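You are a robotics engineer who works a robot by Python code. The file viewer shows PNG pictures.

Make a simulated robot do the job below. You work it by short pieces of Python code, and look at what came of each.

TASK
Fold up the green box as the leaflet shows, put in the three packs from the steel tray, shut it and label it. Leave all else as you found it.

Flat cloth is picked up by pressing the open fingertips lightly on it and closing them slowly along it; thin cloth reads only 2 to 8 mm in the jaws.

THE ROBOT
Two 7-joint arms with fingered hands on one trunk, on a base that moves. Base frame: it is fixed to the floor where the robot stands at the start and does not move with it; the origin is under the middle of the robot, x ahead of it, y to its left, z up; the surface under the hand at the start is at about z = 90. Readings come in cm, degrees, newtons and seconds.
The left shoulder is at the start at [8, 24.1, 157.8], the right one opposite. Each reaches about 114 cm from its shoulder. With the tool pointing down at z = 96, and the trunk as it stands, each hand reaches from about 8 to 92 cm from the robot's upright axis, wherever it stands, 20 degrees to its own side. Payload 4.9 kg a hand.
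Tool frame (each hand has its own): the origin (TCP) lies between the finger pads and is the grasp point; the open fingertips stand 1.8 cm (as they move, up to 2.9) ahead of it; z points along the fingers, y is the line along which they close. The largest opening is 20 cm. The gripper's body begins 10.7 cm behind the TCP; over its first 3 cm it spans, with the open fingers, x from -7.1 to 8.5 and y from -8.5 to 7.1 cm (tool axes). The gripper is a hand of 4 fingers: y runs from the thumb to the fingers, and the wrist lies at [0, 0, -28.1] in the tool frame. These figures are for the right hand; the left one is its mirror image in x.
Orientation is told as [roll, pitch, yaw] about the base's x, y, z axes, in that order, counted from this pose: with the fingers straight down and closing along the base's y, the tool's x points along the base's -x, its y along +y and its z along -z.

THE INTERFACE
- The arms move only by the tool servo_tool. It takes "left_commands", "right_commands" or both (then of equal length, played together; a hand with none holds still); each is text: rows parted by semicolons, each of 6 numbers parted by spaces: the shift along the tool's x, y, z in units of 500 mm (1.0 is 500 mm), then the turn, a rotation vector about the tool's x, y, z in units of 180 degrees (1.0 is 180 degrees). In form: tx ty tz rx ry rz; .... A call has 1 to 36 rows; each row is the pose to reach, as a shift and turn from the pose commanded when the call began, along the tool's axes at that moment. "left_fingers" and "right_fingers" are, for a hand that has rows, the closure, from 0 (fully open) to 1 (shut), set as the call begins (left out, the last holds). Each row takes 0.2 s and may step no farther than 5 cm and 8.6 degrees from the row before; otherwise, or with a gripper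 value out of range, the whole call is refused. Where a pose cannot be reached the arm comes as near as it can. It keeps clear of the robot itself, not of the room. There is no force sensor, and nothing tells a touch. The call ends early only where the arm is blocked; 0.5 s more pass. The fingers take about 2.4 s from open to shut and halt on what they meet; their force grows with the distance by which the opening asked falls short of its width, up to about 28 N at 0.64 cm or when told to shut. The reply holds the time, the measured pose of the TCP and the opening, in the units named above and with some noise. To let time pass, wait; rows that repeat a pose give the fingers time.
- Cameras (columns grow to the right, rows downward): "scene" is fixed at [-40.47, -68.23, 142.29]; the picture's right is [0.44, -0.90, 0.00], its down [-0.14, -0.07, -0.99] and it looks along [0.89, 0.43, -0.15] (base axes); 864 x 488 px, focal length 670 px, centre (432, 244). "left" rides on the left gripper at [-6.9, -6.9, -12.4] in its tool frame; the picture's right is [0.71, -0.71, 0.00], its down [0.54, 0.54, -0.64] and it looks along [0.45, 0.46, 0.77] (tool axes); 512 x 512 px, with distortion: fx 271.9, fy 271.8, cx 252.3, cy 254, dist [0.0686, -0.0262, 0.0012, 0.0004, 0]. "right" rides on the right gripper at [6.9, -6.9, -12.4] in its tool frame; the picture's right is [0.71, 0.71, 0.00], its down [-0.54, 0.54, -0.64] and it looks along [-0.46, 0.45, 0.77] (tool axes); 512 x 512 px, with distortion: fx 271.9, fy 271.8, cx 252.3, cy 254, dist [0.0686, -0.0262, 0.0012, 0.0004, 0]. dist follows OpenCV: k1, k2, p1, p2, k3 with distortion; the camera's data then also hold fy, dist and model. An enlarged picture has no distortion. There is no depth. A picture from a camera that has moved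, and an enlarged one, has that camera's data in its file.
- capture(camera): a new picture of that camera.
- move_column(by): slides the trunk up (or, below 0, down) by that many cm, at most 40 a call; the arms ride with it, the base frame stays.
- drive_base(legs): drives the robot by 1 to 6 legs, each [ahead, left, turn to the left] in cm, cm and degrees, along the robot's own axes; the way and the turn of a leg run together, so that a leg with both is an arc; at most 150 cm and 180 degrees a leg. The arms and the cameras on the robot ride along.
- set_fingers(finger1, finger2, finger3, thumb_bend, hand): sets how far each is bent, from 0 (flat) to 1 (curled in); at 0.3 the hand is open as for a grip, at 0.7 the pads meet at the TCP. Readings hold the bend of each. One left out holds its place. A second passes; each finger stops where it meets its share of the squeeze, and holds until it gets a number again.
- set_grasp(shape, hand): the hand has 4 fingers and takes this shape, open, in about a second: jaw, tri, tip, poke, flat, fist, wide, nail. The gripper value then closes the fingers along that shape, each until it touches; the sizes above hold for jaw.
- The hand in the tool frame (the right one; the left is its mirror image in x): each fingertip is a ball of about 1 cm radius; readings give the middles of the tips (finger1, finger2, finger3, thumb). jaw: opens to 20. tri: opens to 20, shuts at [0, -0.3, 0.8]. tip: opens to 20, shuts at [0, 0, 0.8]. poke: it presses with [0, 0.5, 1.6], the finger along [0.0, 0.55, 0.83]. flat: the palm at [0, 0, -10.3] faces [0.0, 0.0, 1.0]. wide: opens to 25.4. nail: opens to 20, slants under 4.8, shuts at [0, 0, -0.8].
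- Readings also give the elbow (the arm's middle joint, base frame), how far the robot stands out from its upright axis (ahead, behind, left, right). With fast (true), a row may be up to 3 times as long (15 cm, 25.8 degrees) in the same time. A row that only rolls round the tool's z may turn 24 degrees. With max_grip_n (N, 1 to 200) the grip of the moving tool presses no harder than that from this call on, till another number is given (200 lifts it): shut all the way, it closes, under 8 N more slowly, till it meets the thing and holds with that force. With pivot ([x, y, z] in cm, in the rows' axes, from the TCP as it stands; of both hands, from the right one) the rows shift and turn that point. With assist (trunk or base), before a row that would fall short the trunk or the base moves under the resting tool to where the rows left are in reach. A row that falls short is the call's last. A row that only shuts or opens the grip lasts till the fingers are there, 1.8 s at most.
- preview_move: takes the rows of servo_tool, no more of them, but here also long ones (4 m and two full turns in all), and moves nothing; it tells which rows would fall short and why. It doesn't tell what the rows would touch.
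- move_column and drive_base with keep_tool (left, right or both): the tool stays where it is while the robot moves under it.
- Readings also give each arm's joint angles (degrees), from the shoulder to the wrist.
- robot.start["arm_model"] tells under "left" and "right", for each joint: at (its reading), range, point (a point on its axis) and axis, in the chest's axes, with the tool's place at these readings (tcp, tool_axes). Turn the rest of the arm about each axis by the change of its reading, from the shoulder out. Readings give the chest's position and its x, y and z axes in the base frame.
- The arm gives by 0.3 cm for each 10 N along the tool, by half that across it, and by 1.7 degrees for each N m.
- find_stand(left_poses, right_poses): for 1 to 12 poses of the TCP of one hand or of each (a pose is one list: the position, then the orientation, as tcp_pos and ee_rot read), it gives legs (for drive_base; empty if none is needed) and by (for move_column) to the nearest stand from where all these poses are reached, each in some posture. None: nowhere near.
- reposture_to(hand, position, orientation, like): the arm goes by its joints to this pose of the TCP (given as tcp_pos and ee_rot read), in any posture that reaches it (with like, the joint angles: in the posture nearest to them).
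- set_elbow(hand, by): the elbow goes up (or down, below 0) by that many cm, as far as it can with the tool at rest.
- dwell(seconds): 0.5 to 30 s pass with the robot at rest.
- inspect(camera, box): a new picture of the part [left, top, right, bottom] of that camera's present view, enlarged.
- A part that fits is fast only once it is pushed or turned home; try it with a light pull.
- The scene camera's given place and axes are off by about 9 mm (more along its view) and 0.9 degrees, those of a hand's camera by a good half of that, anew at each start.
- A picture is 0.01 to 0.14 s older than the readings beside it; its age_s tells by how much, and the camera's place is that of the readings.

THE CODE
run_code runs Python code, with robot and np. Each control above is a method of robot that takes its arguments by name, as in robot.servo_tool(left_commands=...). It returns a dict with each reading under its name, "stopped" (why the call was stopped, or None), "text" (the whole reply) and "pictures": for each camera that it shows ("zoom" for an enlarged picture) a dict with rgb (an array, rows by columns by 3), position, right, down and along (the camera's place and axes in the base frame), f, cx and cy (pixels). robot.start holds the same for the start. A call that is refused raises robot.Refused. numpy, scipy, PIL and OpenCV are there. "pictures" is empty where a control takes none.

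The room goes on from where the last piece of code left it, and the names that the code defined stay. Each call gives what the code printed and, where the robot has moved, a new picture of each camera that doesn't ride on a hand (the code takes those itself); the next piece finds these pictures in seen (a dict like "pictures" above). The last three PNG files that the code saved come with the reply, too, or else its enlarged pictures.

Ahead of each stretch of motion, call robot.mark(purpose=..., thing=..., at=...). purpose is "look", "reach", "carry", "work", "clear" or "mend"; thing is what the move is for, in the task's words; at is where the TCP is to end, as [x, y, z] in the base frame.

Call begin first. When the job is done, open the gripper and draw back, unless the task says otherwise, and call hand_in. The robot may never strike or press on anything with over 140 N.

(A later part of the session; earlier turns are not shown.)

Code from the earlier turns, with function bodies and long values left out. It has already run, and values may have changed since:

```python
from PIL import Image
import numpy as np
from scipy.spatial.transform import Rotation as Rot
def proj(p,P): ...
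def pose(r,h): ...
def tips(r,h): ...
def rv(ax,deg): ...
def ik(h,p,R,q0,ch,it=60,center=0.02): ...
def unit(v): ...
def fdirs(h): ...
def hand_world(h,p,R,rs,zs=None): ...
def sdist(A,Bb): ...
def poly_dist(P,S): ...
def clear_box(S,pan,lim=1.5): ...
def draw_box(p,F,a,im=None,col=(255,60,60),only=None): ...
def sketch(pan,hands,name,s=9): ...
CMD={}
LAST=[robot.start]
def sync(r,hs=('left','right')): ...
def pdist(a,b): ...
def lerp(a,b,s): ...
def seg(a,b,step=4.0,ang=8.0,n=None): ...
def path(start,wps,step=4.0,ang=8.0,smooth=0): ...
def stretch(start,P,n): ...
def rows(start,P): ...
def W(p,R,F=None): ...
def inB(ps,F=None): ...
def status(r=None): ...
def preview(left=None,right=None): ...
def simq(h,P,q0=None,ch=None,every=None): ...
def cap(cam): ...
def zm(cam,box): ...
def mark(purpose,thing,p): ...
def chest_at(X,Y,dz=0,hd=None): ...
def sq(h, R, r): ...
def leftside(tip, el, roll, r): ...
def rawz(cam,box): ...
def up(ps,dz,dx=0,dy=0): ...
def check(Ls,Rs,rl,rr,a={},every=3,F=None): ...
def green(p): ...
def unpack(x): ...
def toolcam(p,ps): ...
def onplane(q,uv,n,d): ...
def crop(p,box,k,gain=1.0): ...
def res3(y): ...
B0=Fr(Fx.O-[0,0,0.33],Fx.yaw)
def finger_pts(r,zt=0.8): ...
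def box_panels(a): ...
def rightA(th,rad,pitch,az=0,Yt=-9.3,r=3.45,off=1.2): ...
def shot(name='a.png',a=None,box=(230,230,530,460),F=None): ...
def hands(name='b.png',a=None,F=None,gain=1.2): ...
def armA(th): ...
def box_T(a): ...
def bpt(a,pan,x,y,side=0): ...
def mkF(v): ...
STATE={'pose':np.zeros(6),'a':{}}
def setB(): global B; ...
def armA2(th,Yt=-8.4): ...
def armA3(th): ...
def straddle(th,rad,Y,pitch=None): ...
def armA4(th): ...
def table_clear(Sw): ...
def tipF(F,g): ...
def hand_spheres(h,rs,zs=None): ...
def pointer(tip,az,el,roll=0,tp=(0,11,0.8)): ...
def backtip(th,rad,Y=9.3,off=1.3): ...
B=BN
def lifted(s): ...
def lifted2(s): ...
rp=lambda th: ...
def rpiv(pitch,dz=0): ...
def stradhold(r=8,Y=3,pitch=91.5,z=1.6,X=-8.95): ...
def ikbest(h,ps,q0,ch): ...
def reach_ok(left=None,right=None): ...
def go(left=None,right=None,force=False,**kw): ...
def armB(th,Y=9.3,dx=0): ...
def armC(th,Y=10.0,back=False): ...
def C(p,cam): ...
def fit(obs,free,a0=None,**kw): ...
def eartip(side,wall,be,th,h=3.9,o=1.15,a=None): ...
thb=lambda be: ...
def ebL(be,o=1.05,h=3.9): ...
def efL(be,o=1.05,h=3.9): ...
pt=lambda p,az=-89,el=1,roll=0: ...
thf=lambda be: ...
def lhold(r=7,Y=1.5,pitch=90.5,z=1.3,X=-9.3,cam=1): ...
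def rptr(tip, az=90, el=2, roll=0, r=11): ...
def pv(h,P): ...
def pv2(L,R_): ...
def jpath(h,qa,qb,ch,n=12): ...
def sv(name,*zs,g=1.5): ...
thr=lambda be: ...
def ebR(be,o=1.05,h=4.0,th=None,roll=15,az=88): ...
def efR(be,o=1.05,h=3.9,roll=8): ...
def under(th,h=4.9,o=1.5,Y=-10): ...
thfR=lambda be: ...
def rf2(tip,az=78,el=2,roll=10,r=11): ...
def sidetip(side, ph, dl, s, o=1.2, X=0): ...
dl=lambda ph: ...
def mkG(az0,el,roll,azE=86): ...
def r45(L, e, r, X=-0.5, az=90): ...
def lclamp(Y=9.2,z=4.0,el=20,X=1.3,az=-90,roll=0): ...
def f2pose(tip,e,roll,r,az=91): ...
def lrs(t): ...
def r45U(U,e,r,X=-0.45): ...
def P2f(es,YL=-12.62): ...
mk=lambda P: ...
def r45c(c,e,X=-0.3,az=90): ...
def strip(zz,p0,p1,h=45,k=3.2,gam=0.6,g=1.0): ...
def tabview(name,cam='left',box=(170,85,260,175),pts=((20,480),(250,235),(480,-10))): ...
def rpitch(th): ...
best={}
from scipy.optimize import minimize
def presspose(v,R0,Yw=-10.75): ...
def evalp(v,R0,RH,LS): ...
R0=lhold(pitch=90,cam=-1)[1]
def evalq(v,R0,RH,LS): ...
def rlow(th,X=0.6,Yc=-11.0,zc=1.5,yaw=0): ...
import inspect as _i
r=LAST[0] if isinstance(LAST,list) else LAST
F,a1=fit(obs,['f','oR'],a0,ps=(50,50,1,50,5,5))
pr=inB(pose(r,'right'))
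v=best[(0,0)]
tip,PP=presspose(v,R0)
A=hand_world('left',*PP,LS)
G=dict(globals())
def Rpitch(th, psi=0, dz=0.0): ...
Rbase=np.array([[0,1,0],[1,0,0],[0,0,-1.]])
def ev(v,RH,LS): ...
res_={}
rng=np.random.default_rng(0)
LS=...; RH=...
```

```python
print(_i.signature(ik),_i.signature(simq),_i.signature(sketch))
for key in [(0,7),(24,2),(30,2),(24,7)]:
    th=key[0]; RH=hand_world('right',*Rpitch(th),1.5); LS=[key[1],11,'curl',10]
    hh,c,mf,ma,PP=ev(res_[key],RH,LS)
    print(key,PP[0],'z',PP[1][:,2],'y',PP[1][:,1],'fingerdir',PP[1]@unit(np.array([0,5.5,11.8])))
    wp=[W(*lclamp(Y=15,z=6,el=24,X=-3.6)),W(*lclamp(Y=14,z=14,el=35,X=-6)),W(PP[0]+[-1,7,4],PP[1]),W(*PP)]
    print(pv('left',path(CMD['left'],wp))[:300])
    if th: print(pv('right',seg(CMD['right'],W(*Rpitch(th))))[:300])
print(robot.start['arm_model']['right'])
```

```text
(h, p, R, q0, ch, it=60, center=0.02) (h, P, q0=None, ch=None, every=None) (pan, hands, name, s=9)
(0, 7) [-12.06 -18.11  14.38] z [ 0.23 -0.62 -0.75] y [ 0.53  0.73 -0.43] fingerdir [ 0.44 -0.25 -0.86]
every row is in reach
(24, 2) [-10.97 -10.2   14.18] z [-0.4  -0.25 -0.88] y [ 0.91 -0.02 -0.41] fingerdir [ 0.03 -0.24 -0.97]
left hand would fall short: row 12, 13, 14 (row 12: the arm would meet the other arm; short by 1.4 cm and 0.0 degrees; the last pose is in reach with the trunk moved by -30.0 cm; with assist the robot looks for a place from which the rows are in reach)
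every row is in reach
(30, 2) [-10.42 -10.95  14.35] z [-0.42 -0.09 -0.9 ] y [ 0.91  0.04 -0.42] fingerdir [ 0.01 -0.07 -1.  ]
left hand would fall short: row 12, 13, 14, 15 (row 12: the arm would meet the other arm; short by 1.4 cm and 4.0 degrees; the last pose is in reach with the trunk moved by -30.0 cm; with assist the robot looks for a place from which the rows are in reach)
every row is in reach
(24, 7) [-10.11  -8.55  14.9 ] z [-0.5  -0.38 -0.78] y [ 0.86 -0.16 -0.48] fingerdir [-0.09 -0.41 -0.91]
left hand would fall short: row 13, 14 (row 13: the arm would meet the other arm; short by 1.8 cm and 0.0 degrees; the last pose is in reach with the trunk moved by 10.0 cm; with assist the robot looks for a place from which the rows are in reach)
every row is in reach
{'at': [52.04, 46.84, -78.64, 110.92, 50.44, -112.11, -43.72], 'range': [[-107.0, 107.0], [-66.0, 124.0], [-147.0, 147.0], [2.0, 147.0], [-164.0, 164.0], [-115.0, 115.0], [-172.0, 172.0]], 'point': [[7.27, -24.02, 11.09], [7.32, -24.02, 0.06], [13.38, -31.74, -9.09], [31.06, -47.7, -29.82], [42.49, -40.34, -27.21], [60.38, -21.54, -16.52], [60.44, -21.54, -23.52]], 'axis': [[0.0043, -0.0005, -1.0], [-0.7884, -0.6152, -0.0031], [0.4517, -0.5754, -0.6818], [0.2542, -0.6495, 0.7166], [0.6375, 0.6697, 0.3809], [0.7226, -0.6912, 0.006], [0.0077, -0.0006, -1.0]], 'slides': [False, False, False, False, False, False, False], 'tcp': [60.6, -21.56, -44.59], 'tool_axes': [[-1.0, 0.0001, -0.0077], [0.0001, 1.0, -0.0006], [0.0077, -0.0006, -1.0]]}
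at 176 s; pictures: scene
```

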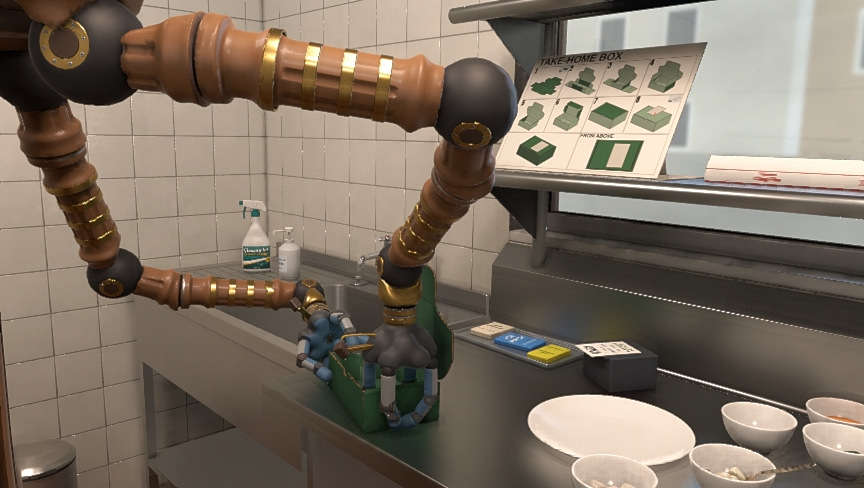

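```python
for th in (20,25,29):
    RH=hand_world('right',*Rpitch(th),1.5)
    for r1 in (11,12.5):
        LS=[r1,11,'curl',9]
        def cst(v):
            hh,c,mf,ma,_=ev(v,RH,LS); return mf**2+0.35*ma**2+200*max(0,0.8-hh)**2+200*max(0,0.8-c)**2+50*max(0,abs(v[3])-6)**2+0.3*v[2]**2
        S=[minimize(cst,np.r_[rng.normal([-0.25,0.42,0],[0.1,0.1,0.3]),-0.8],method='Nelder-Mead',options=dict(maxiter=400,xatol=.01,fatol=.01)) for _ in range(3)]
        s=min(S,key=lambda s:s.fun); res_[(th,r1)]=s.x
        print(th,r1,s.x.round(2),round(s.fun,1),np.round(ev(s.x,RH,LS)[:4],1))
for th in (20,25,29):
    A=hand_world('right',*Rpitch(th),1.5); pan=box_panels(dict(a1,sR=62,iR=118))
    print(th,table_clear(hand_world('right',*W(*Rpitch(th)),1.5)),clear_box(A,pan)); print(A[[4,6,8,10,13,19,21,23,25,28]].round(1).tolist())
```

```text
20 11 [-0.35  0.39  0.19 -1.52] 5.6 [ 0.8  3.3 -0.   3.9]
20 12.5 [-0.36  0.37  0.03 -1.51] 7.3 [ 0.8  3.3 -0.5  4.5]
25 11 [-0.22  0.4   0.12 -1.32] 2.1 [ 0.8  3.4 -0.3  2.4]
25 12.5 [-0.21  0.39  0.29 -1.32] 1.3 [ 0.8  3.5 -0.2  1.8]
29 11 [-0.09  0.42  0.25 -1.21] 0.1 [ 0.8  3.5 -0.1  0.5]
29 12.5 [-0.1   0.42  0.15 -1.13] 0.3 [ 0.8  3.5 -0.2  0.9]
20 -0.35046183769188977 {'base': -0.6, 'front': 1.3, 'efR': -0.9, 'ebR': -1.0, 'oR': -1.2, 'sR': 0.2, 'iR': -0.6}
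[[-4.5, -9.2, 9.3, 1.4], [-4.6, -8.4, 7.2, 1.3], [-3.6, -8.7, 5.4, 1.3], [-2.6, -9.0, 3.6, 1.2], [-1.3, -9.5, 1.5, 1.2], [3.5, -8.8, 9.5, 1.4], [3.6, -8.0, 7.3, 1.3], [2.8, -8.3, 5.5, 1.3], [1.9, -8.7, 3.7, 1.2], [0.8, -9.3, 1.5, 1.2]]
25 -0.42512725373520643 {'base': -0.7, 'front': 1.3, 'efR': -0.9, 'ebR': -1.0, 'oR': -1.3, 'sR': -0.3, 'iR': -0.7}
[[-4.5, -9.9, 9.4, 1.4], [-4.6, -8.9, 7.3, 1.3], [-3.6, -9.0, 5.5, 1.3], [-2.6, -9.2, 3.8, 1.2], [-1.3, -9.4, 1.6, 1.2], [3.5, -9.5, 9.6, 1.4], [3.6, -8.5, 7.5, 1.3], [2.8, -8.7, 5.7, 1.3], [1.9, -8.9, 3.9, 1.2], [0.8, -9.3, 1.7, 1.2]]
29 -0.479760919640023 {'base': -0.8, 'front': 1.3, 'efR': -1.0, 'ebR': -1.1, 'oR': -1.3, 'sR': -0.7, 'iR': -0.8}
[[-4.5, -10.4, 9.4, 1.4], [-4.6, -9.3, 7.4, 1.3], [-3.6, -9.3, 5.6, 1.3], [-2.6, -9.3, 3.9, 1.2], [-1.3, -9.4, 1.7, 1.2], [3.5, -10.0, 9.6, 1.4], [3.6, -8.9, 7.7, 1.3], [2.8, -9.0, 5.8, 1.3], [1.9, -9.1, 4.0, 1.2], [0.8, -9.3, 1.7, 1.2]]
at 176 s; pictures: none, as the robot has not moved
```

```python
RP=Rpitch(23,dz=0.1)
mark('work','green box: right inner wall',W(*RP)[0])
r=go(right=seg(CMD['right'],W(*RP),n=5))
print(inB(pose(r,'right'))[0],RP[0],B.b(tips(r,'right')),r['right_fingertips'])
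z2=zm('scene',(300,320,480,440)); sv('a.png',z2,g=1.2); ps=hands('b.png')
sv('c.png',zm('right',(200,130,330,260)),zm('left',(130,60,260,190)),g=1.8)
```

```text
left B [-3.64  9.93  4.39] err [-0.07  0.12  0.06] [ 0.14 -0.21 -0.5 ] w 6.61 q [58.7, 27.5, -82.6, 79.9, 98.0, -78.1, -0.1] bend [0.46, 0.23, 1.0, 0.56]
right B [ -0.04 -10.86   2.14] err [ 0.19 -0.19  0.11] [-1.33 -0.17 -0.4 ] w 2.59 q [53.1, 83.5, -131.0, 109.8, 72.1, -34.3, 27.1] bend [0.69, 0.7, 0.71, 0.66]
t 178.2 stopped None
[ -0.04 -10.86   2.14] [ -0.23 -10.68   2.02] [[ -1.09  -9.47   2.33]
 [  0.64  -9.39   2.17]
 [  0.59 -12.01   1.52]
 [ -0.91 -11.66   1.54]] [[1.7, 0.31, 0.3], [0.43, 1.48, 0.5], [-1.33, -0.55, 0.17], [0.01, -1.3, 0.26]]
at 178 s; pictures: scene, a.png, b.png, c.png
```

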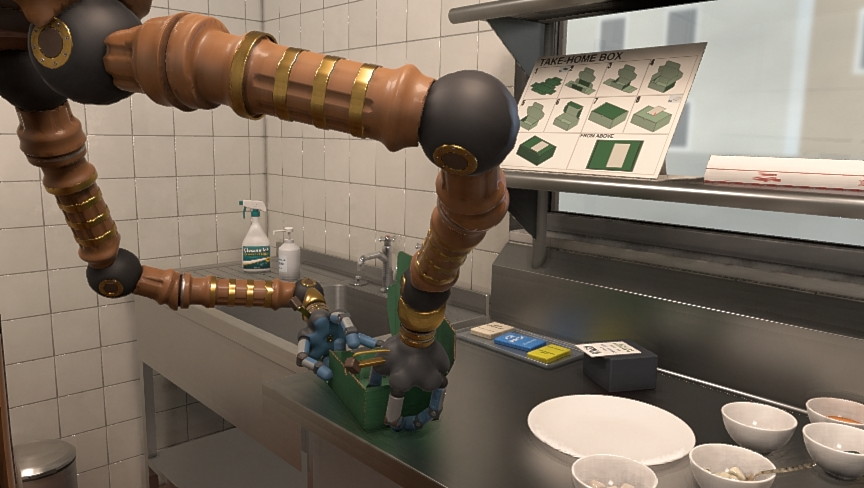

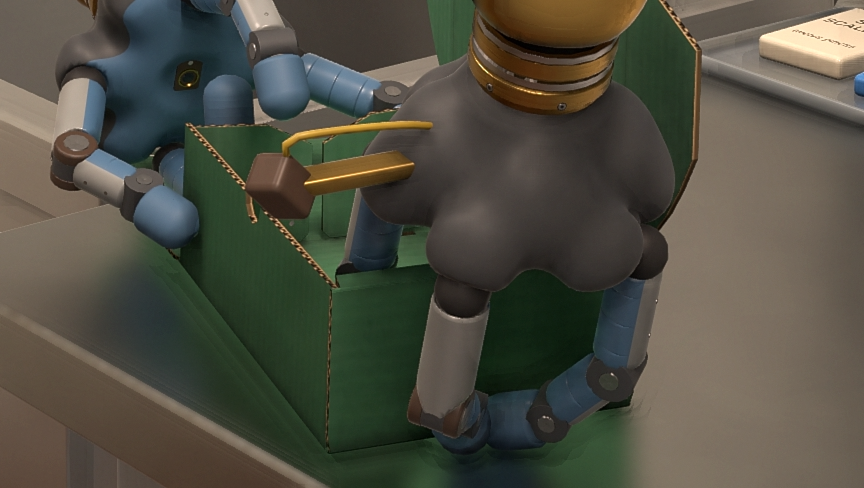

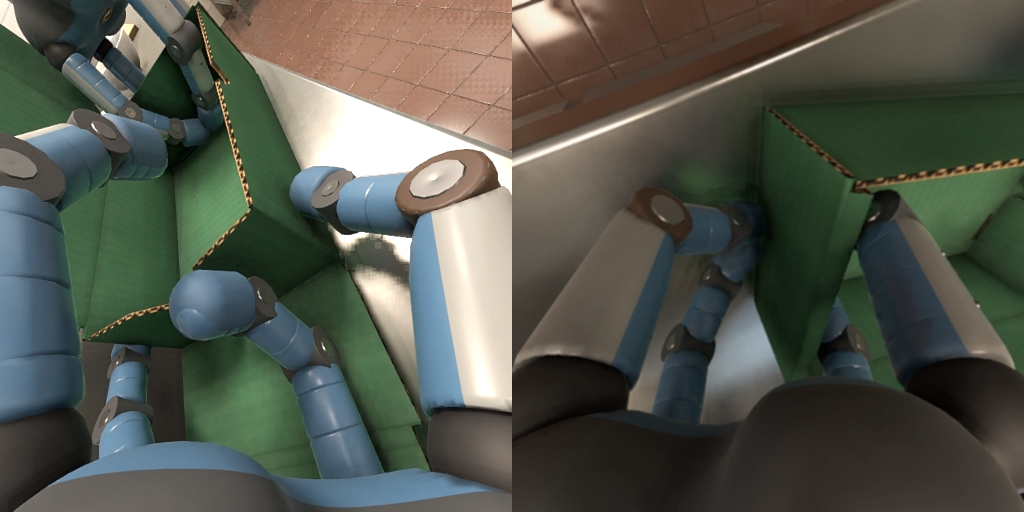

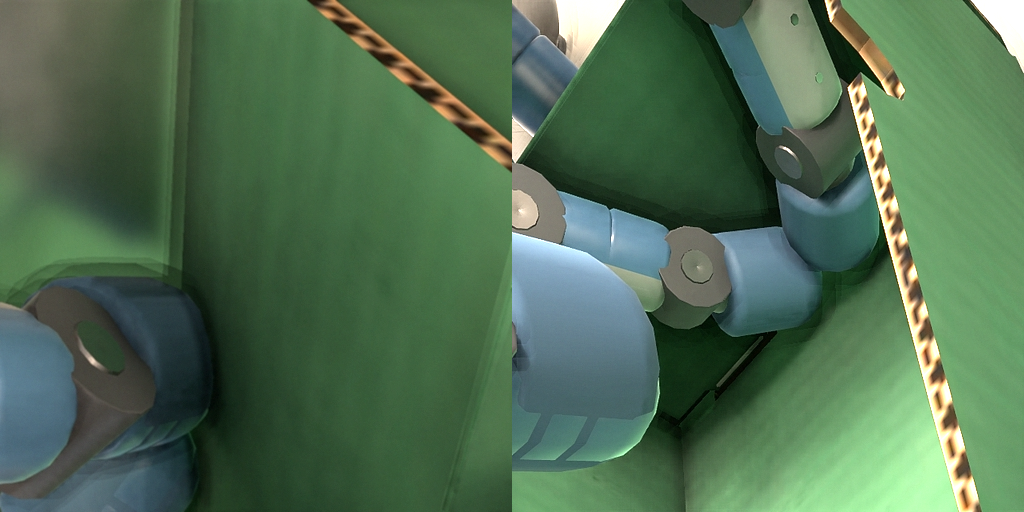

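```python
mark('clear','green box: front and back walls',CMD['left'][0])
r=robot.set_fingers(finger1=0.27,finger2=0.26,thumb_bend=0.39,hand='left'); LAST[0]=r
print(r['clock'],r['left_bend'],r['left_fingertips'],B.b(tips(r,'left')),B.b(tips(r,'right')),inB(pose(r,'right'))[0])
z2=zm('scene',(300,320,480,440)); sv('a.png',z2,g=1.2); ps=hands('b.png')
```

```text
179.5 [0.35, 0.25, 0.99, 0.42] [[-9.83, 0.02, 0.81], [-0.16, 11.79, 0.38], [-2.57, 0.07, -5.6], [-0.03, -8.36, 0.81]] [[ -2.99   5.79  13.3 ]
 [  8.19  10.38   4.01]
 [ -3.7   14.29   8.72]
 [-11.88   8.55   4.38]] [[ -1.11  -9.48   2.36]
 [  0.62  -9.39   2.19]
 [  0.73 -11.83   1.58]
 [ -0.91 -11.67   1.56]] [ -0.04 -10.87   2.16]
at 180 s; pictures: scene, a.png, b.png
```

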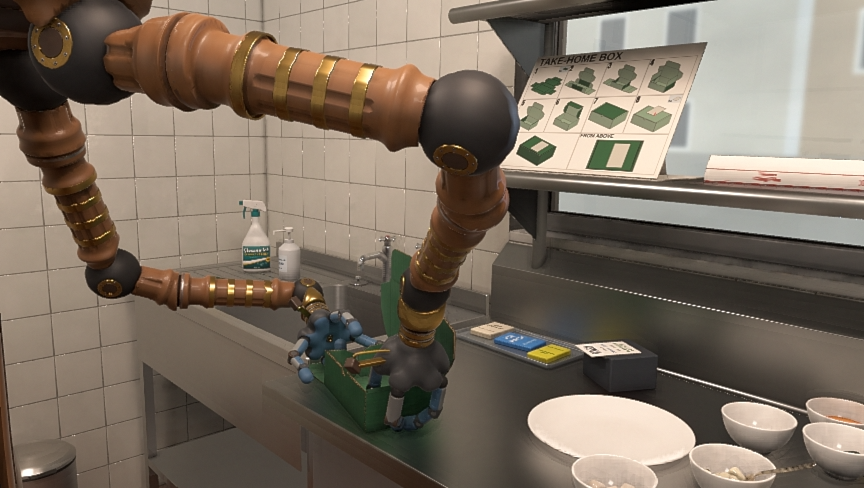

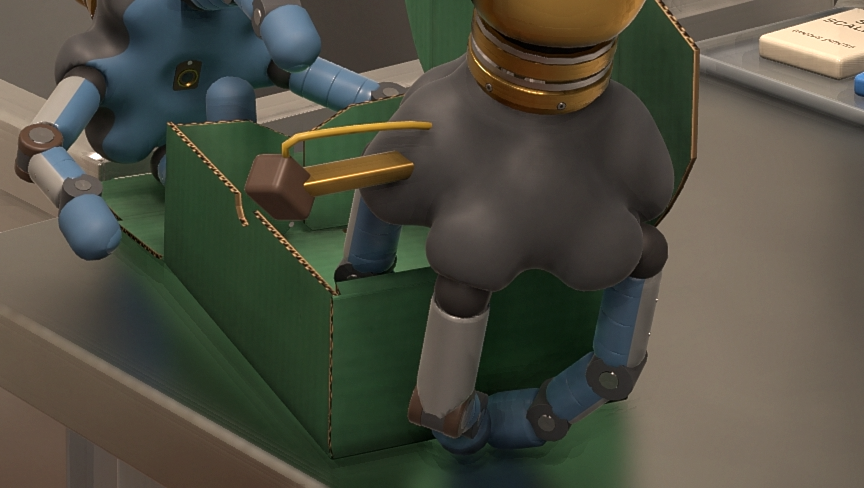

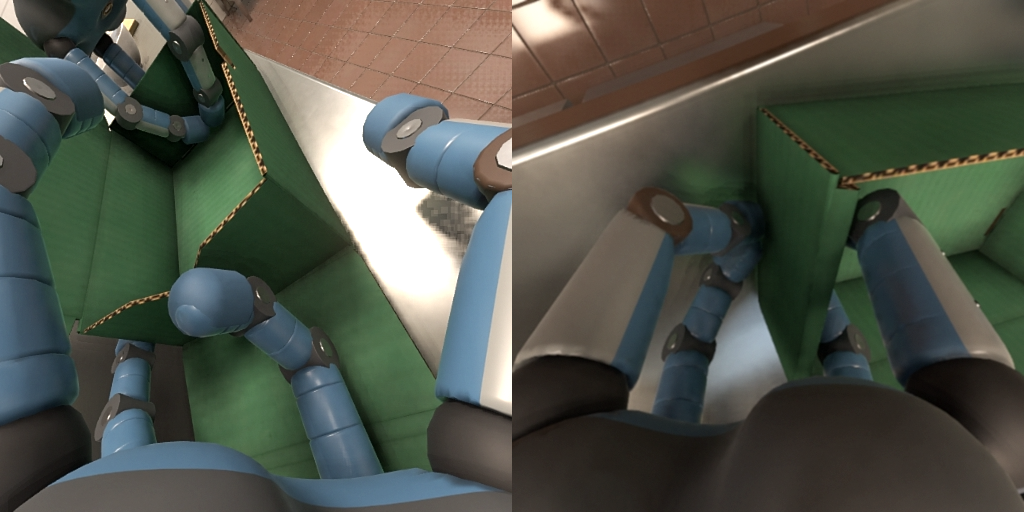

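```python
RPw=CMD['right']
obs=[(z2,(331,457),'oR',-7.2,-11.3,-1),(z2,(331,293),'oR',-7.2,-18.4,-1),(z2,(168,123),'efL',-14.2,11,0),(z2,(163,258),'oL',-7.2,11.3,0),(z2,(629,398),'oR',7.2,-11.3,-1),
(ps[0],(266,174),'efL',-14.2,11,0),(ps[0],(353,246),'oL',-7.2,11.3,0),(ps[0],(82,332),'ebL',14.2,11,0),
(ps[1],(837-512,175),'oR',-7.2,-18.4,-1),(ps[1],(760-512,108),'oR',-7.2,-11.3,-1)]
F,a1=fit(obs,['f','oR','b'],a1,ps=(50,50,1,50,5,5)); setB()
print([ (k,B.b(F.w(bpt(a1,*p))).round(2)) for k,p in dict(fr=('oR',-7.2,-11.3,-1),br=('oR',7.2,-11.3,-1),fl=('oL',-7.2,11.3,-1),bl=('oL',7.2,11.3,-1),topf=('oR',-7.2,-18.4,0),topb=('oR',7.2,-18.4,0)).items()])
print(B.b(tips(r,'left')),B.b(tips(r,'right')),inB(CMD['left']))
Image.fromarray(draw_box(z2,F,a1)).save('a.png'); hands('b.png',a1,F)
```

```text
pose [-1.73 -5.51  0.85 -9.38  0.63  2.77] {'f': (np.float64(89.7), np.float64(1.2)), 'oR': (np.float64(94.2), np.float64(1.2)), 'b': (np.float64(89.6), np.float64(2.0))} res mm [0.7 0.8 1.1 1.7 0.5 0.9 1.4 0.2 1.7 5.1]
[('fr', array([ -7.27, -11.4 ,   0.71])), ('br', array([  7.27, -11.4 ,   0.55])), ('fl', array([-7.27, 11.4 ,  1.5 ])), ('bl', array([ 7.28, 11.4 ,  1.34])), ('topf', array([ -7.19, -11.07,   7.87])), ('topb', array([  7.35, -11.07,   7.71]))]
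[[ -2.35   5.91  13.3 ]
 [  9.03   9.97   4.01]
 [ -2.67  14.44   8.72]
 [-11.1    9.08   4.38]] [[ -1.18  -9.43   2.36]
 [  0.55  -9.42   2.19]
 [  0.55 -11.86   1.58]
 [ -1.09 -11.63   1.56]] (array([-2.74,  9.96,  4.32]), array([[-0.04,  1.  ,  0.01],
       [ 0.34,  0.03, -0.94],
       [-0.94, -0.03, -0.34]]))
at 180 s; pictures: a.png, b.png
```

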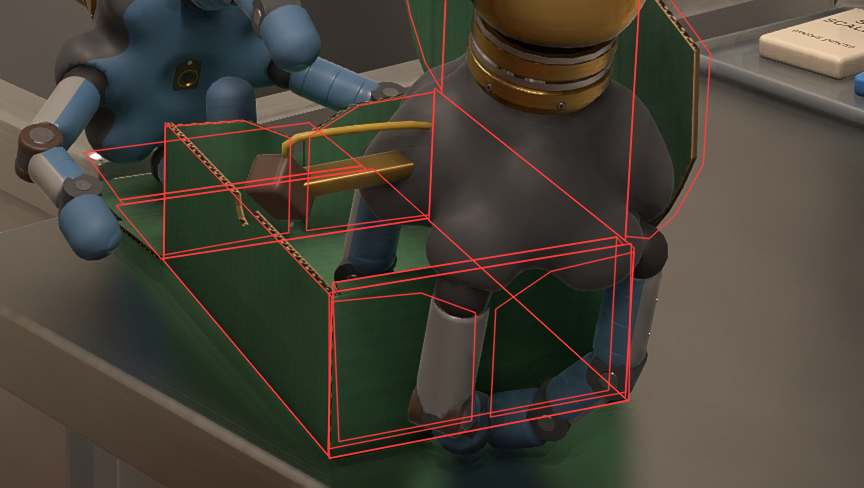

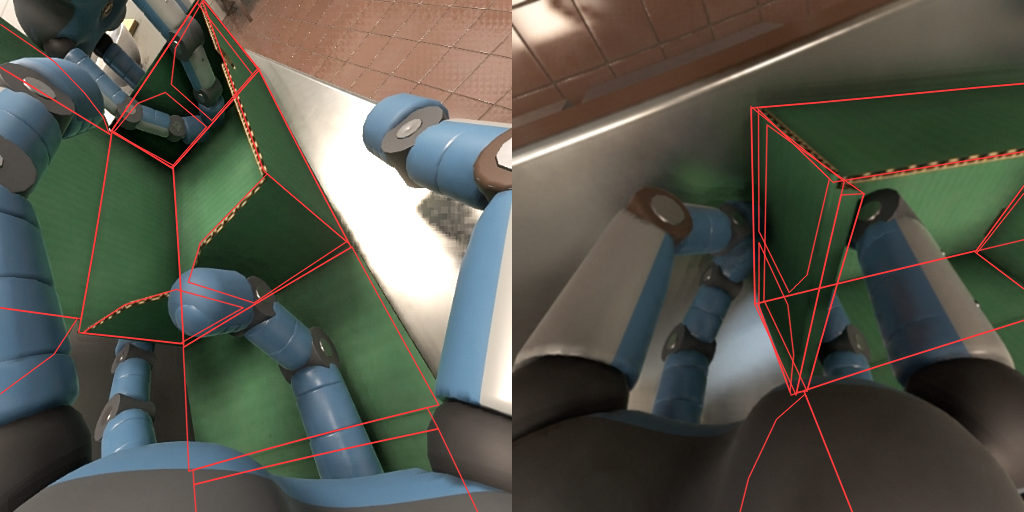

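```python
prn=inB(pose(r,'right')); RH=hand_world('right',*prn,1.5); LS=[11.6,11.9,'curl',8.9]
def cst(v):
    hh,c,mf,ma,_=ev(v,RH,LS); return mf**2+0.35*ma**2+200*max(0,0.8-hh)**2+200*max(0,0.8-c)**2+50*max(0,abs(v[3])-6)**2+1*v[2]**2
s=min([minimize(cst,np.r_[rng.normal([-0.25,0.45,0.1],[0.05,0.05,0.15]),-1.0],method='Nelder-Mead',options=dict(maxiter=400,xatol=.01,fatol=.01)) for _ in range(3)],key=lambda s:s.fun)
vP=s.x; print(vP,np.round(ev(vP,RH,LS)[:4],1)); RPl=ev(vP,RH,LS)[4][1]; fd=RPl@unit(np.array([0,6.4,11.4])); print(fd)
T2=np.array([0,11.9,0.35])
def ptip(t,R=None): R=RPl if R is None else R; return np.array(t,float)-R@T2,R
tipP=np.array([vP[3],-10.6,9.0])
wp=[W(*lclamp(Y=13.5,z=5.2,el=22,X=-3.2)),W(*lclamp(Y=14.5,z=7.5,el=26,X=-7.2)),W(*lclamp(Y=12,z=13.5,el=38,X=-8.5)),W(*ptip([-0.5,-2,15])),W(*ptip(tipP-fd*3+[0,1,0])),W(*ptip(tipP-fd*1.2))]
PL=path(CMD['left'],wp,smooth=1)
print(len(PL)); check(PL,[pose(r,'right')],LS,1.5,a=dict(a1,sR=62,iR=118,l=0),every=1,F=F)
print(pv('left',PL+[W(*ptip(tipP+fd*2))]))
```

```text
[-0.28  0.48  0.14 -0.97] [0.8 3.5 0.2 3.1]
[ 0.05 -0.23 -0.97]
15
0 hh 15.2 tabL 2.4 tabR -0.1 L {'back': 0.5, 'ebL': 0.5, 'oL': 1.0, 'sL': 0.9, 'iL': -0.0} R {'base': -0.7, 'front': 1.3, 'efR': -0.8, 'ebR': -0.8, 'oR': -1.0, 'sR': 0.0, 'iR': -0.4}
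1 hh 16.8 tabL 3.5 tabR -0.1 L {'back': 1.2, 'ebL': 1.2, 'iL': 0.9} R {'base': -0.7, 'front': 1.3, 'efR': -0.8, 'ebR': -0.8, 'oR': -1.0, 'sR': 0.0, 'iR': -0.4}
2 hh 17.6 tabL 5.0 tabR -0.1 L {} R {'base': -0.7, 'front': 1.3, 'efR': -0.8, 'ebR': -0.8, 'oR': -1.0, 'sR': 0.0, 'iR': -0.4}
3 hh 17.8 tabL 6.8 tabR -0.1 L {} R {'base': -0.7, 'front': 1.3, 'efR': -0.8, 'ebR': -0.8, 'oR': -1.0, 'sR': 0.0, 'iR': -0.4}
4 hh 17.0 tabL 9.3 tabR -0.1 L {} R {'base': -0.7, 'front': 1.3, 'efR': -0.8, 'ebR': -0.8, 'oR': -1.0, 'sR': 0.0, 'iR': -0.4}
5 hh 15.2 tabL 11.6 tabR -0.1 L {} R {'base': -0.7, 'front': 1.3, 'efR': -0.8, 'ebR': -0.8, 'oR': -1.0, 'sR': 0.0, 'iR': -0.4}
6 hh 12.7 tabL 12.5 tabR -0.1 L {} R {'base': -0.7, 'front': 1.3, 'efR': -0.8, 'ebR': -0.8, 'oR': -1.0, 'sR': 0.0, 'iR': -0.4}
7 hh 10.0 tabL 12.6 tabR -0.1 L {} R {'base': -0.7, 'front': 1.3, 'efR': -0.8, 'ebR': -0.8, 'oR': -1.0, 'sR': 0.0, 'iR': -0.4}
8 hh 7.7 tabL 12.7 tabR -0.1 L {} R {'base': -0.7, 'front': 1.3, 'efR': -0.8, 'ebR': -0.8, 'oR': -1.0, 'sR': 0.0, 'iR': -0.4}
9 hh 6.0 tabL 12.9 tabR -0.1 L {} R {'base': -0.7, 'front': 1.3, 'efR': -0.8, 'ebR': -0.8, 'oR': -1.0, 'sR': 0.0, 'iR': -0.4}
10 hh 5.0 tabL 13.1 tabR -0.1 L {} R {'base': -0.7, 'front': 1.3, 'efR': -0.8, 'ebR': -0.8, 'oR': -1.0, 'sR': 0.0, 'iR': -0.4}
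11 hh 4.6 tabL 13.0 tabR -0.1 L {} R {'base': -0.7, 'front': 1.3, 'efR': -0.8, 'ebR': -0.8, 'oR': -1.0, 'sR': 0.0, 'iR': -0.4}
12 hh 3.3 tabL 11.9 tabR -0.1 L {} R {'base': -0.7, 'front': 1.3, 'efR': -0.8, 'ebR': -0.8, 'oR': -1.0, 'sR': 0.0, 'iR': -0.4}
13 hh 1.1 tabL 10.3 tabR -0.1 L {} R {'base': -0.7, 'front': 1.3, 'efR': -0.8, 'ebR': -0.8, 'oR': -1.0, 'sR': 0.0, 'iR': -0.4}
14 hh 0.6 tabL 8.6 tabR -0.1 L {'oR': 0.7, 'sR': 0.3, 'iR': 0.3} R {'base': -0.7, 'front': 1.3, 'efR': -0.8, 'ebR': -0.8, 'oR': -1.0, 'sR': 0.0, 'iR': -0.4}
every row is in reach
at 180 s; pictures: scene
```

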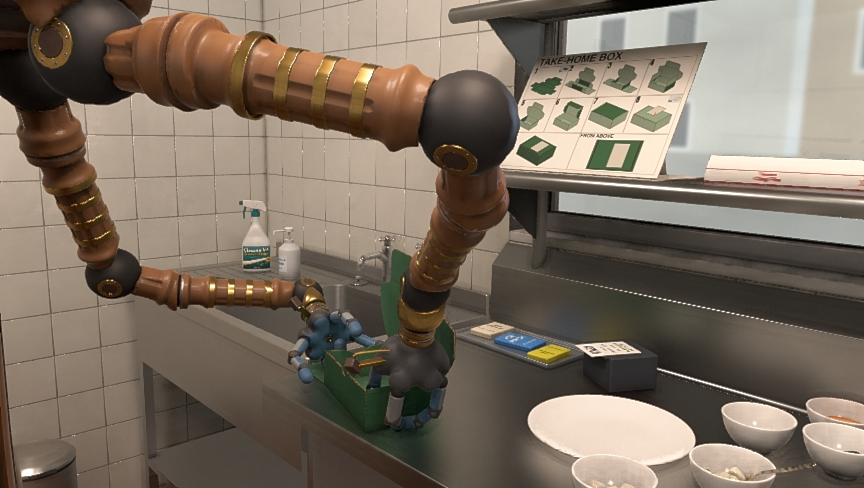

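```python
wp[0]=W(*lclamp(Y=13.3,z=5.8,el=23,X=-3.0)); wp[-1]=W(*ptip(tipP-fd*1.2+[0,0.1,0]))
PL=path(CMD['left'],wp,smooth=1)
mark('reach','green box: top of the right wall',PL[-1][0])
r=go(left=PL)
print(r['left_fingertips'],B.b(tips(r,'left')),B.b(tips(r,'right')))
z2=zm('scene',(300,290,500,440)); sv('a.png',z2,g=1.2); ps=hands('b.png')
```

```text
left B [-11.36 -11.03  16.15] err [-0.06 -0.13  0.  ] [ 0.39 -0.29  0.32] w 12.91 q [11.8, 53.3, -79.8, 93.7, 84.3, -94.1, 77.6] bend [0.27, 0.25, 1.0, 0.41]
right B [ -0.31 -10.82   2.25] err [ 0.04 -0.16  0.22] [ 0.34 -0.15 -0.01] w 2.57 q [54.0, 83.3, -131.0, 109.9, 72.8, -33.0, 25.4] bend [0.7, 0.71, 0.71, 0.66]
t 183.1 stopped None
[[-11.36, -0.06, 0.57], [0.13, 11.77, 0.43], [-2.64, 0.03, -5.77], [-0.02, -8.66, 0.93]] [[ -9.38 -22.03  18.24]
 [ -1.24 -10.17  10.19]
 [ -8.3  -11.86  21.64]
 [-19.37 -11.95  19.45]] [[ -1.29  -9.67   2.41]
 [  0.39  -9.68   2.52]
 [  0.36 -11.78   1.58]
 [ -1.3  -11.53   1.41]]
at 183 s; pictures: scene, a.png, b.png
```

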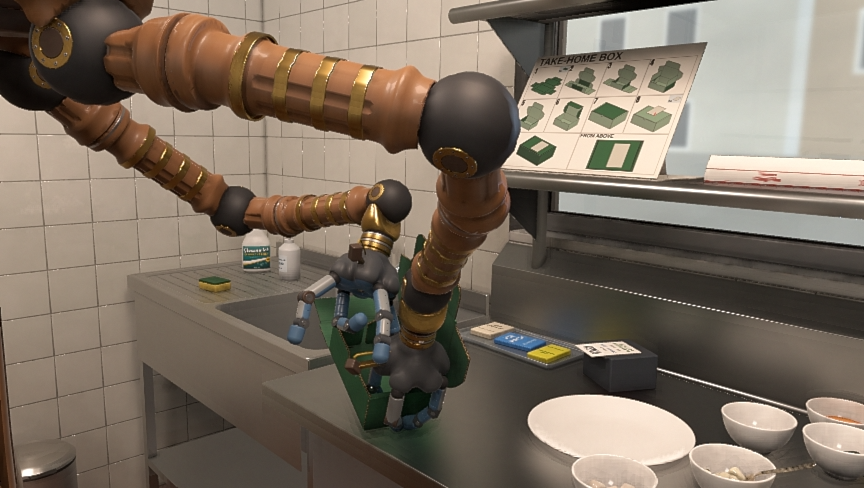

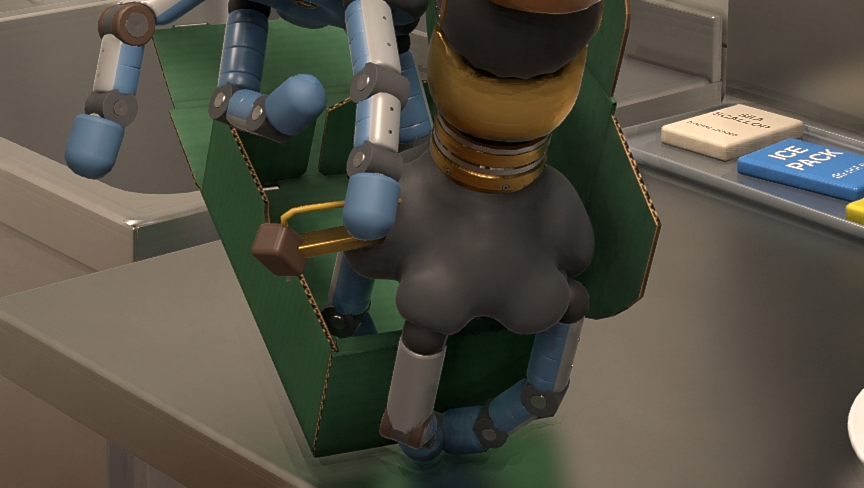

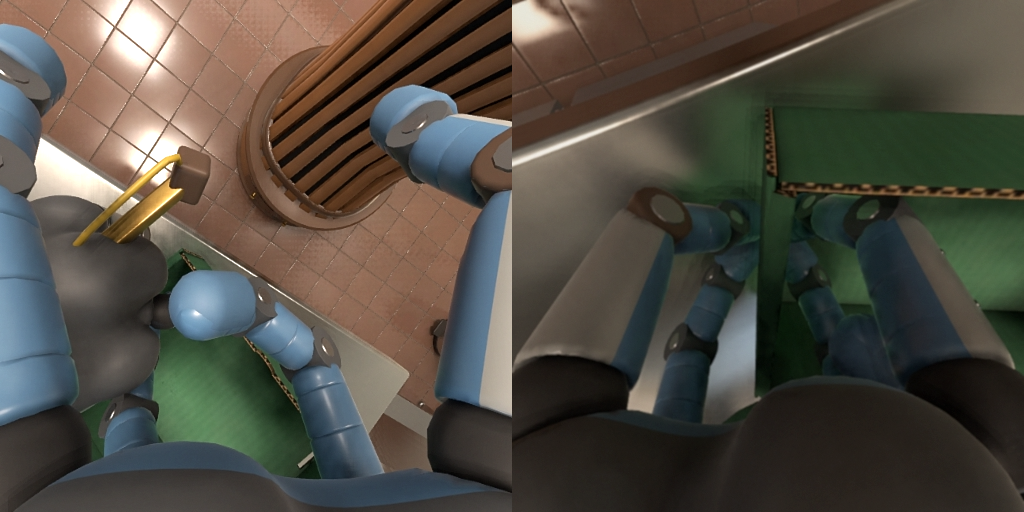

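```python
p,R=CMD['right']; tgt=(p+[0,0,-1.2],R)
mark('mend','green box: lay it flat again',tgt[0])
r=go(right=seg(CMD['right'],tgt,n=4)+[tgt])
print(r['right_fingertips'],B.b(tips(r,'right')))
z2=zm('scene',(300,290,500,440)); sv('a.png',z2,g=1.2); ps=hands('b.png')
```

```text
left B [-11.59 -11.02  16.06] err [-0.29 -0.12 -0.09] [ 0.19 -0.33  0.22] w 12.91 q [11.8, 53.2, -79.8, 93.3, 84.4, -94.0, 77.1] bend [0.27, 0.25, 1.0, 0.41]
right B [ -0.56 -10.93   2.04] err [-0.21 -0.27  1.21] [ 0.27 -0.36  0.06] w 2.78 q [54.0, 82.8, -131.2, 109.4, 72.7, -32.9, 25.0] bend [0.7, 0.71, 0.71, 0.66]
t 184.1 stopped None
[[1.48, 0.37, 0.19], [0.42, 1.4, 0.37], [-1.1, -0.31, 0.17], [-0.07, -1.25, 0.19]] [[ -1.37  -9.66   2.34]
 [  0.12  -9.6    2.21]
 [  0.02 -11.79   1.52]
 [ -1.37 -11.73   1.48]]
at 184 s; pictures: scene, a.png, b.png
```

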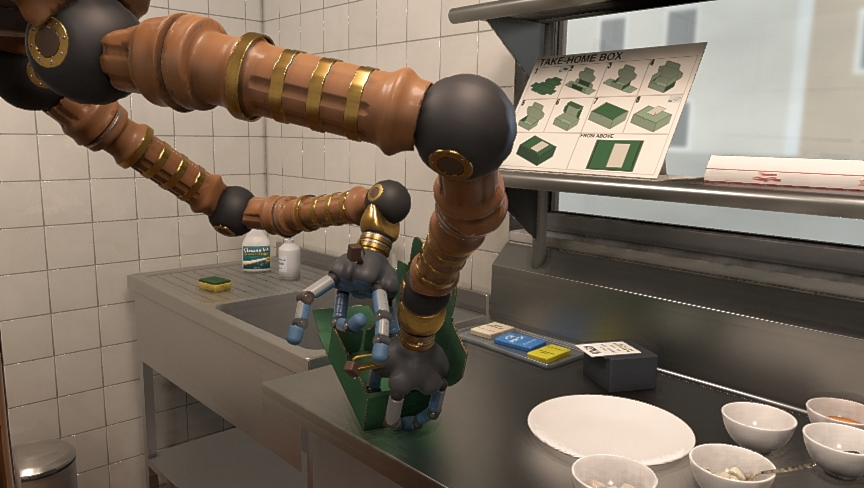

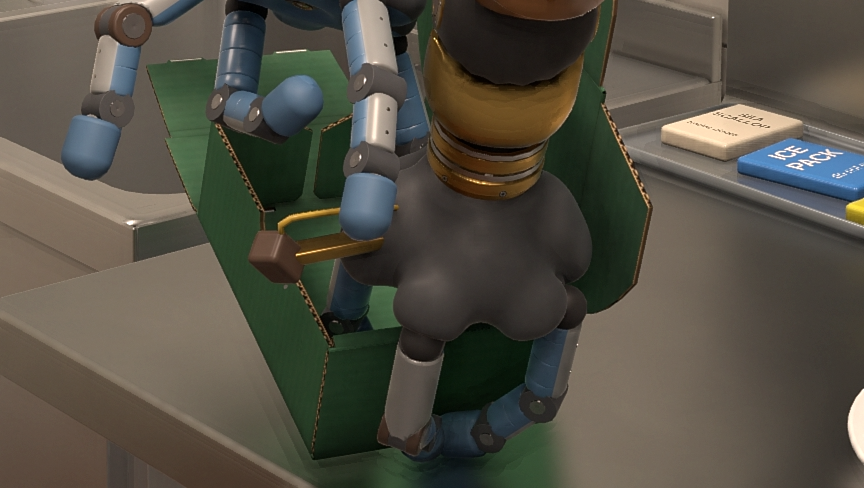

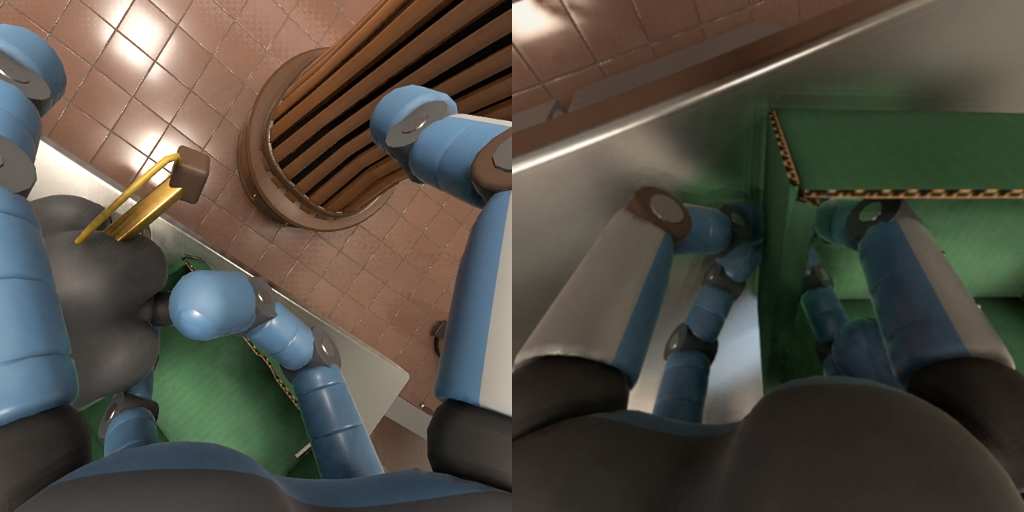

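```python
obs=[(z2,(314,458),'oR',-7.2,-11.3,-1),(z2,(329,349),'oR',-7.2,-18.4,-1),(z2,(217,123),'efL',-14.2,11,0),(z2,(196,212),'oL',-7.2,11.3,0),(z2,(148,66),'iL',-6.5,26.2,0),
(ps[1],(797-512,184),'oR',-7.2,-18.4,-1),(ps[1],(770-512,111),'oR',-7.2,-11.3,-1),(ps[0],(184,256),'oR',-7.2,-18.4,-1)]
p0=STATE['pose'].copy(); POSE_FLAT=p0.copy(); p0[5]=17; p0[2]=3.6; p0[1]-=0.5
F,a2=fit(obs,['f','oR'],a1,pose0=p0,ps=(50,50,50,50,50,50),store=False)
print([ (k,B.b(F.w(bpt(a2,*p))).round(2)) for k,p in dict(fr=('oR',-7.2,-11.3,-1),br=('oR',7.2,-11.3,-1),fl=('oL',-7.2,11.3,-1),bl=('oL',7.2,11.3,-1),topf=('oR',-7.2,-18.4,0),topb=('oR',7.2,-18.4,0)).items()])
Image.fromarray(draw_box(z2,F,a2)).save('a.png'); hands('b.png',a2,F)
sv('c.png',zm('right',(230,130,350,250)),zm('right',(230,280,390,440)),g=2.2)
print(STATE['pose'])
```

```text
pose [ -1.18  -5.55   3.9  -11.78   0.05  19.24] {'f': (np.float64(92.5), np.float64(1.3)), 'oR': (np.float64(92.9), np.float64(1.6))} res mm [0.9 2.  4.1 2.8 5.  0.9 0.2 0.7]
[('fr', array([ -7.17, -10.51,   0.46])), ('br', array([  7.36, -11.12,   0.45])), ('fl', array([-6.26, 11.11,  7.69])), ('bl', array([ 8.27, 10.5 ,  7.68])), ('topf', array([ -7.24, -12.38,   7.39])), ('topb', array([  7.29, -12.99,   7.37]))]
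[-1.73 -5.51  0.85 -9.38  0.63  2.77]
at 184 s; pictures: a.png, b.png, c.png
```

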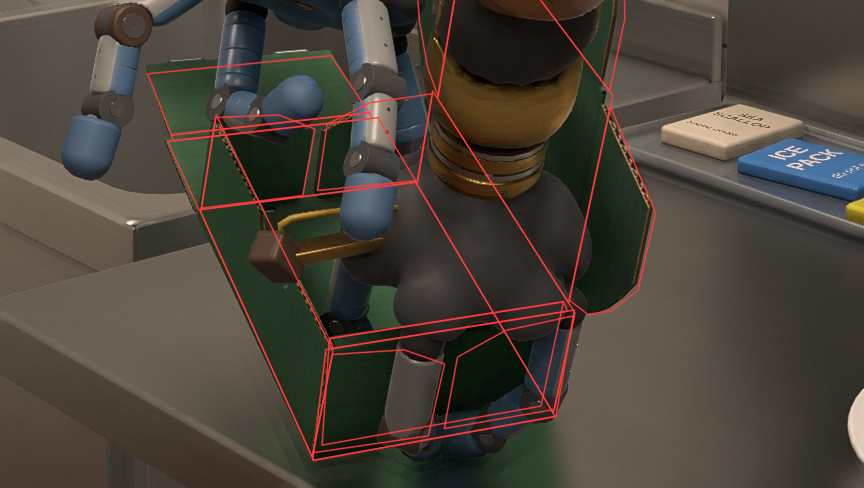

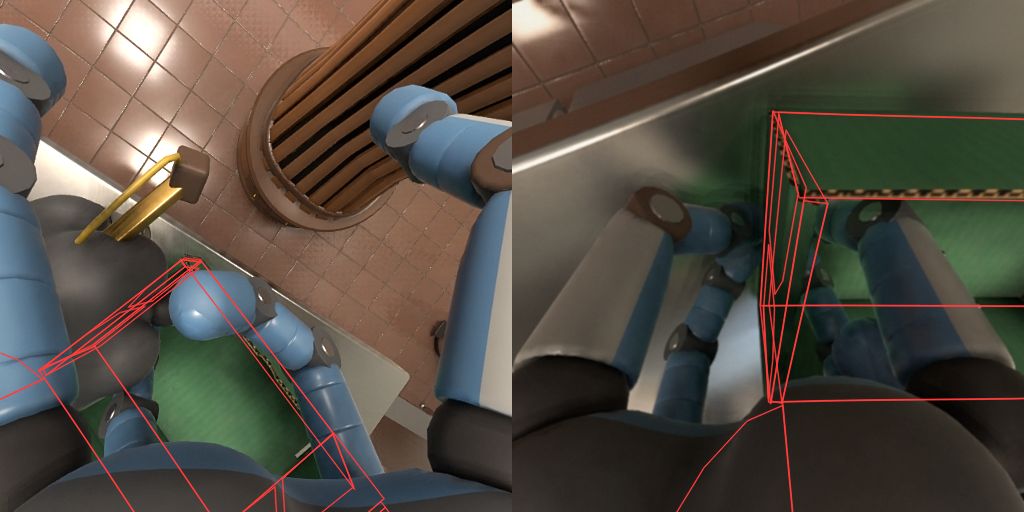

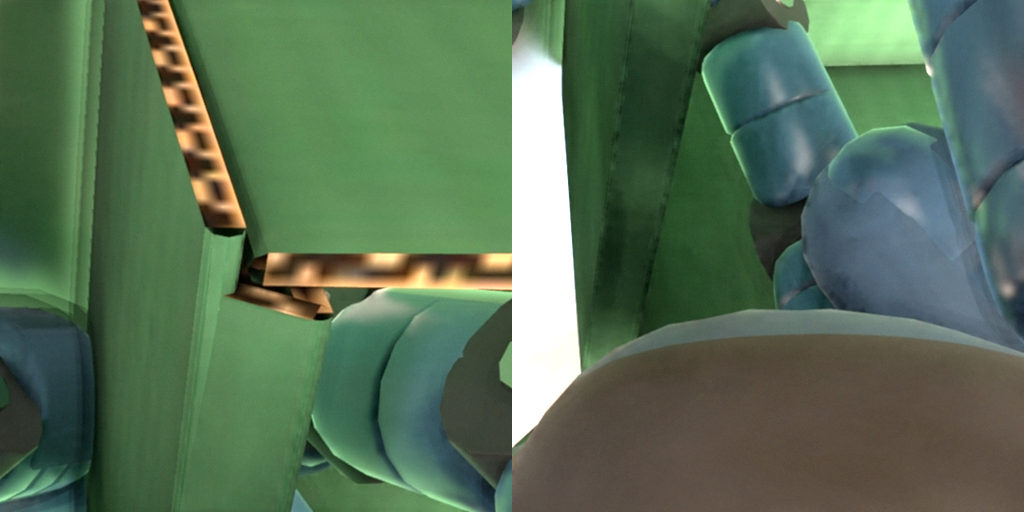

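```python
fr=B0.b(F.w(bpt(a2,'oR',-7.2,-11.3,-1))); br=B0.b(F.w(bpt(a2,'oR',7.2,-11.3,-1))); d=unit((br-fr)*[1,1,0]); yaw=np.degrees(np.arctan2(d[1],d[0])); c=(fr+br)/2+11.4*np.array([-d[1],d[0],0])
STATE['pose']=np.array([c[0],c[1],0,yaw,0,0]); setB(); print(STATE['pose'])
Ft=F; prn=inB(pose(r,'right')); RH=hand_world('right',*prn,1.5); print(prn[0],B.b(tips(r,'right')),B.b(tips(r,'left'))[1])
a2.update(sR=65,iR=115)
print('strip',[B.b(Ft.w(bpt(a2,'sR',0,y,-1))).round(2) for y in(-18.55,-19.15)])
T2=np.array([0.13,11.77,0.43]); LS=[11.4,11.8,'curl',8.7]
Rl0=inB(CMD['left'])[1]; pan=box_panels(a2)
for X in(-0.6,-1.0):
  for dphi in (10,15,20,25,30):
    R=rv([1,0,0],-dphi)@Rl0; out=[]
    for t in([X,-12.7,9.0],[X,-11.7,9.2],[X,-10.8,9.0]):
        A=hand_world('left',*ptip(t,R),LS); out.append(round(sdist(A,RH),1))
    A=hand_world('left',*W(*ptip([X,-12.7,9.0],R)),LS)
    print(X,dphi,(R@unit(np.array([0,6.3,11.4]))).round(2),out,clear_box(np.c_[Ft.b(A[:,:3]),A[:,3]],pan))
```

```text
[ -1.08  -5.04   0.   -11.78   0.     0.  ]
[ -0.65 -11.54   2.04] [[ -1.51 -10.3    2.34]
 [ -0.03 -10.18   2.21]
 [ -0.04 -12.37   1.52]
 [ -1.43 -12.37   1.48]] [ -1.58 -10.85  10.11]
strip [array([  0.01, -13.31,   7.61]), array([  0.01, -12.85,   8.01])]
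-0.6 10 [ 0.05 -0.39 -0.92] [np.float64(0.2), np.float64(0.4), np.float64(0.5)] {'oR': 0.1, 'sR': -0.4, 'iR': -0.4}
-0.6 15 [ 0.05 -0.47 -0.88] [np.float64(0.4), np.float64(0.4), np.float64(0.5)] {'oR': 0.1, 'sR': -0.4, 'iR': -0.4}
-0.6 20 [ 0.05 -0.54 -0.84] [np.float64(0.4), np.float64(0.4), np.float64(0.6)] {'oR': 0.1, 'sR': -0.3, 'iR': -0.3}
-0.6 25 [ 0.05 -0.62 -0.79] [np.float64(0.4), np.float64(0.4), np.float64(0.6)] {'oR': 0.1, 'sR': -0.3, 'iR': -0.3}
-0.6 30 [ 0.05 -0.68 -0.73] [np.float64(0.4), np.float64(0.4), np.float64(0.7)] {'oR': 0.1, 'sR': -0.3, 'iR': -0.3}
-1.0 10 [ 0.05 -0.39 -0.92] [np.float64(0.4), np.float64(0.8), np.float64(0.9)] {'efR': 1.3, 'oR': 0.1, 'sR': -0.4, 'iR': -0.4}
-1.0 15 [ 0.05 -0.47 -0.88] [np.float64(0.8), np.float64(0.8), np.float64(0.9)] {'efR': 1.4, 'oR': 0.1, 'sR': -0.4, 'iR': -0.4}
-1.0 20 [ 0.05 -0.54 -0.84] [np.float64(0.8), np.float64(0.8), np.float64(0.9)] {'efR': 1.4, 'oR': 0.1, 'sR': -0.3, 'iR': -0.3}
-1.0 25 [ 0.05 -0.62 -0.79] [np.float64(0.8), np.float64(0.8), np.float64(1.0)] {'efR': 1.4, 'oR': 0.1, 'sR': -0.3, 'iR': -0.3}
-1.0 30 [ 0.05 -0.68 -0.73] [np.float64(0.8), np.float64(0.8), np.float64(1.0)] {'efR': 1.4, 'oR': 0.1, 'sR': -0.3, 'iR': -0.3}
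at 184 s; pictures: none, as the robot has not moved
```

```python
R20=rv([1,0,0],-21)@Rl0
t0=B.b(tips(r,'left'))[1]; tc=inB(CMD['left'])[0]+Rl0@T2; print(t0,tc)
wp=[W(*ptip([-1.1,-11.3,10.0],rv([1,0,0],-14)@Rl0)),W(*ptip([-1.0,-13.1,9.45],R20))]
PL=path(CMD['left'],wp,step=1.0,ang=6)
check(PL,[pose(r,'right')],LS,1.5,a=a2,every=1,F=Ft)
mark('mend','green box: top of the right wall',PL[-1][0])
r=go(left=PL)
print(B.b(tips(r,'left'))[1],B.b(tips(r,'right')))
z2=zm('scene',(300,290,500,440)); sv('a.png',z2,g=1.2)
zr=zm('right',(220,270,380,430)); im=np.clip(zr['rgb']*2.2,0,255).astype(np.uint8); Image.fromarray(np.hstack([im,draw_box(zr,Ft,a2,im.copy())])).save('c.png')
print(proj(zr,tips(r,'left')[1]))
```

```text
[ -1.58 -10.85  10.11] [ -1.32 -10.77  10.13]
0 hh 1.1 tabL 8.6 tabR -0.3 L {'sR': 1.2, 'iR': 1.2} R {'base': -0.4, 'front': 0.4, 'efR': -0.3, 'ebR': -0.3, 'oR': -0.5, 'sR': 1.3, 'iR': -0.7}
1 hh 1.0 tabL 8.6 tabR -0.3 L {'sR': 1.0, 'iR': 1.0} R {'base': -0.4, 'front': 0.4, 'efR': -0.3, 'ebR': -0.3, 'oR': -0.5, 'sR': 1.3, 'iR': -0.7}
2 hh 0.9 tabL 8.6 tabR -0.3 L {'sR': 0.9, 'iR': 0.9} R {'base': -0.4, 'front': 0.4, 'efR': -0.3, 'ebR': -0.3, 'oR': -0.5, 'sR': 1.3, 'iR': -0.7}
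3 hh 0.8 tabL 8.4 tabR -0.3 L {'oR': 0.9, 'sR': 0.4, 'iR': 0.4} R {'base': -0.4, 'front': 0.4, 'efR': -0.3, 'ebR': -0.3, 'oR': -0.5, 'sR': 1.3, 'iR': -0.7}
4 hh 0.8 tabL 8.1 tabR -0.3 L {'oR': 0.5, 'sR': 0.2, 'iR': 0.2} R {'base': -0.4, 'front': 0.4, 'efR': -0.3, 'ebR': -0.3, 'oR': -0.5, 'sR': 1.3, 'iR': -0.7}
left B [-11.1  -12.18  15.58] err [-0.04 -0.12  0.09] [ 0.28 -0.23 -0.19] w 12.91 q [20.3, 43.5, -76.7, 93.2, 88.1, -87.6, 58.9] bend [0.27, 0.26, 1.0, 0.41]
right B [ -0.64 -11.52   2.02] err [-0.19 -0.26  1.19] [-0.14 -0.26 -0.04] w 2.79 q [53.7, 82.9, -131.1, 109.4, 72.6, -33.3, 25.4] bend [0.7, 0.71, 0.71, 0.66]
t 185.6 stopped None
[ -1.16 -13.34   9.65] [[ -1.5  -10.28   2.31]
 [ -0.02 -10.16   2.18]
 [ -0.03 -12.36   1.5 ]
 [ -1.42 -12.36   1.47]]
[[243.88 356.58]]
at 186 s; pictures: scene, a.png, c.png
```

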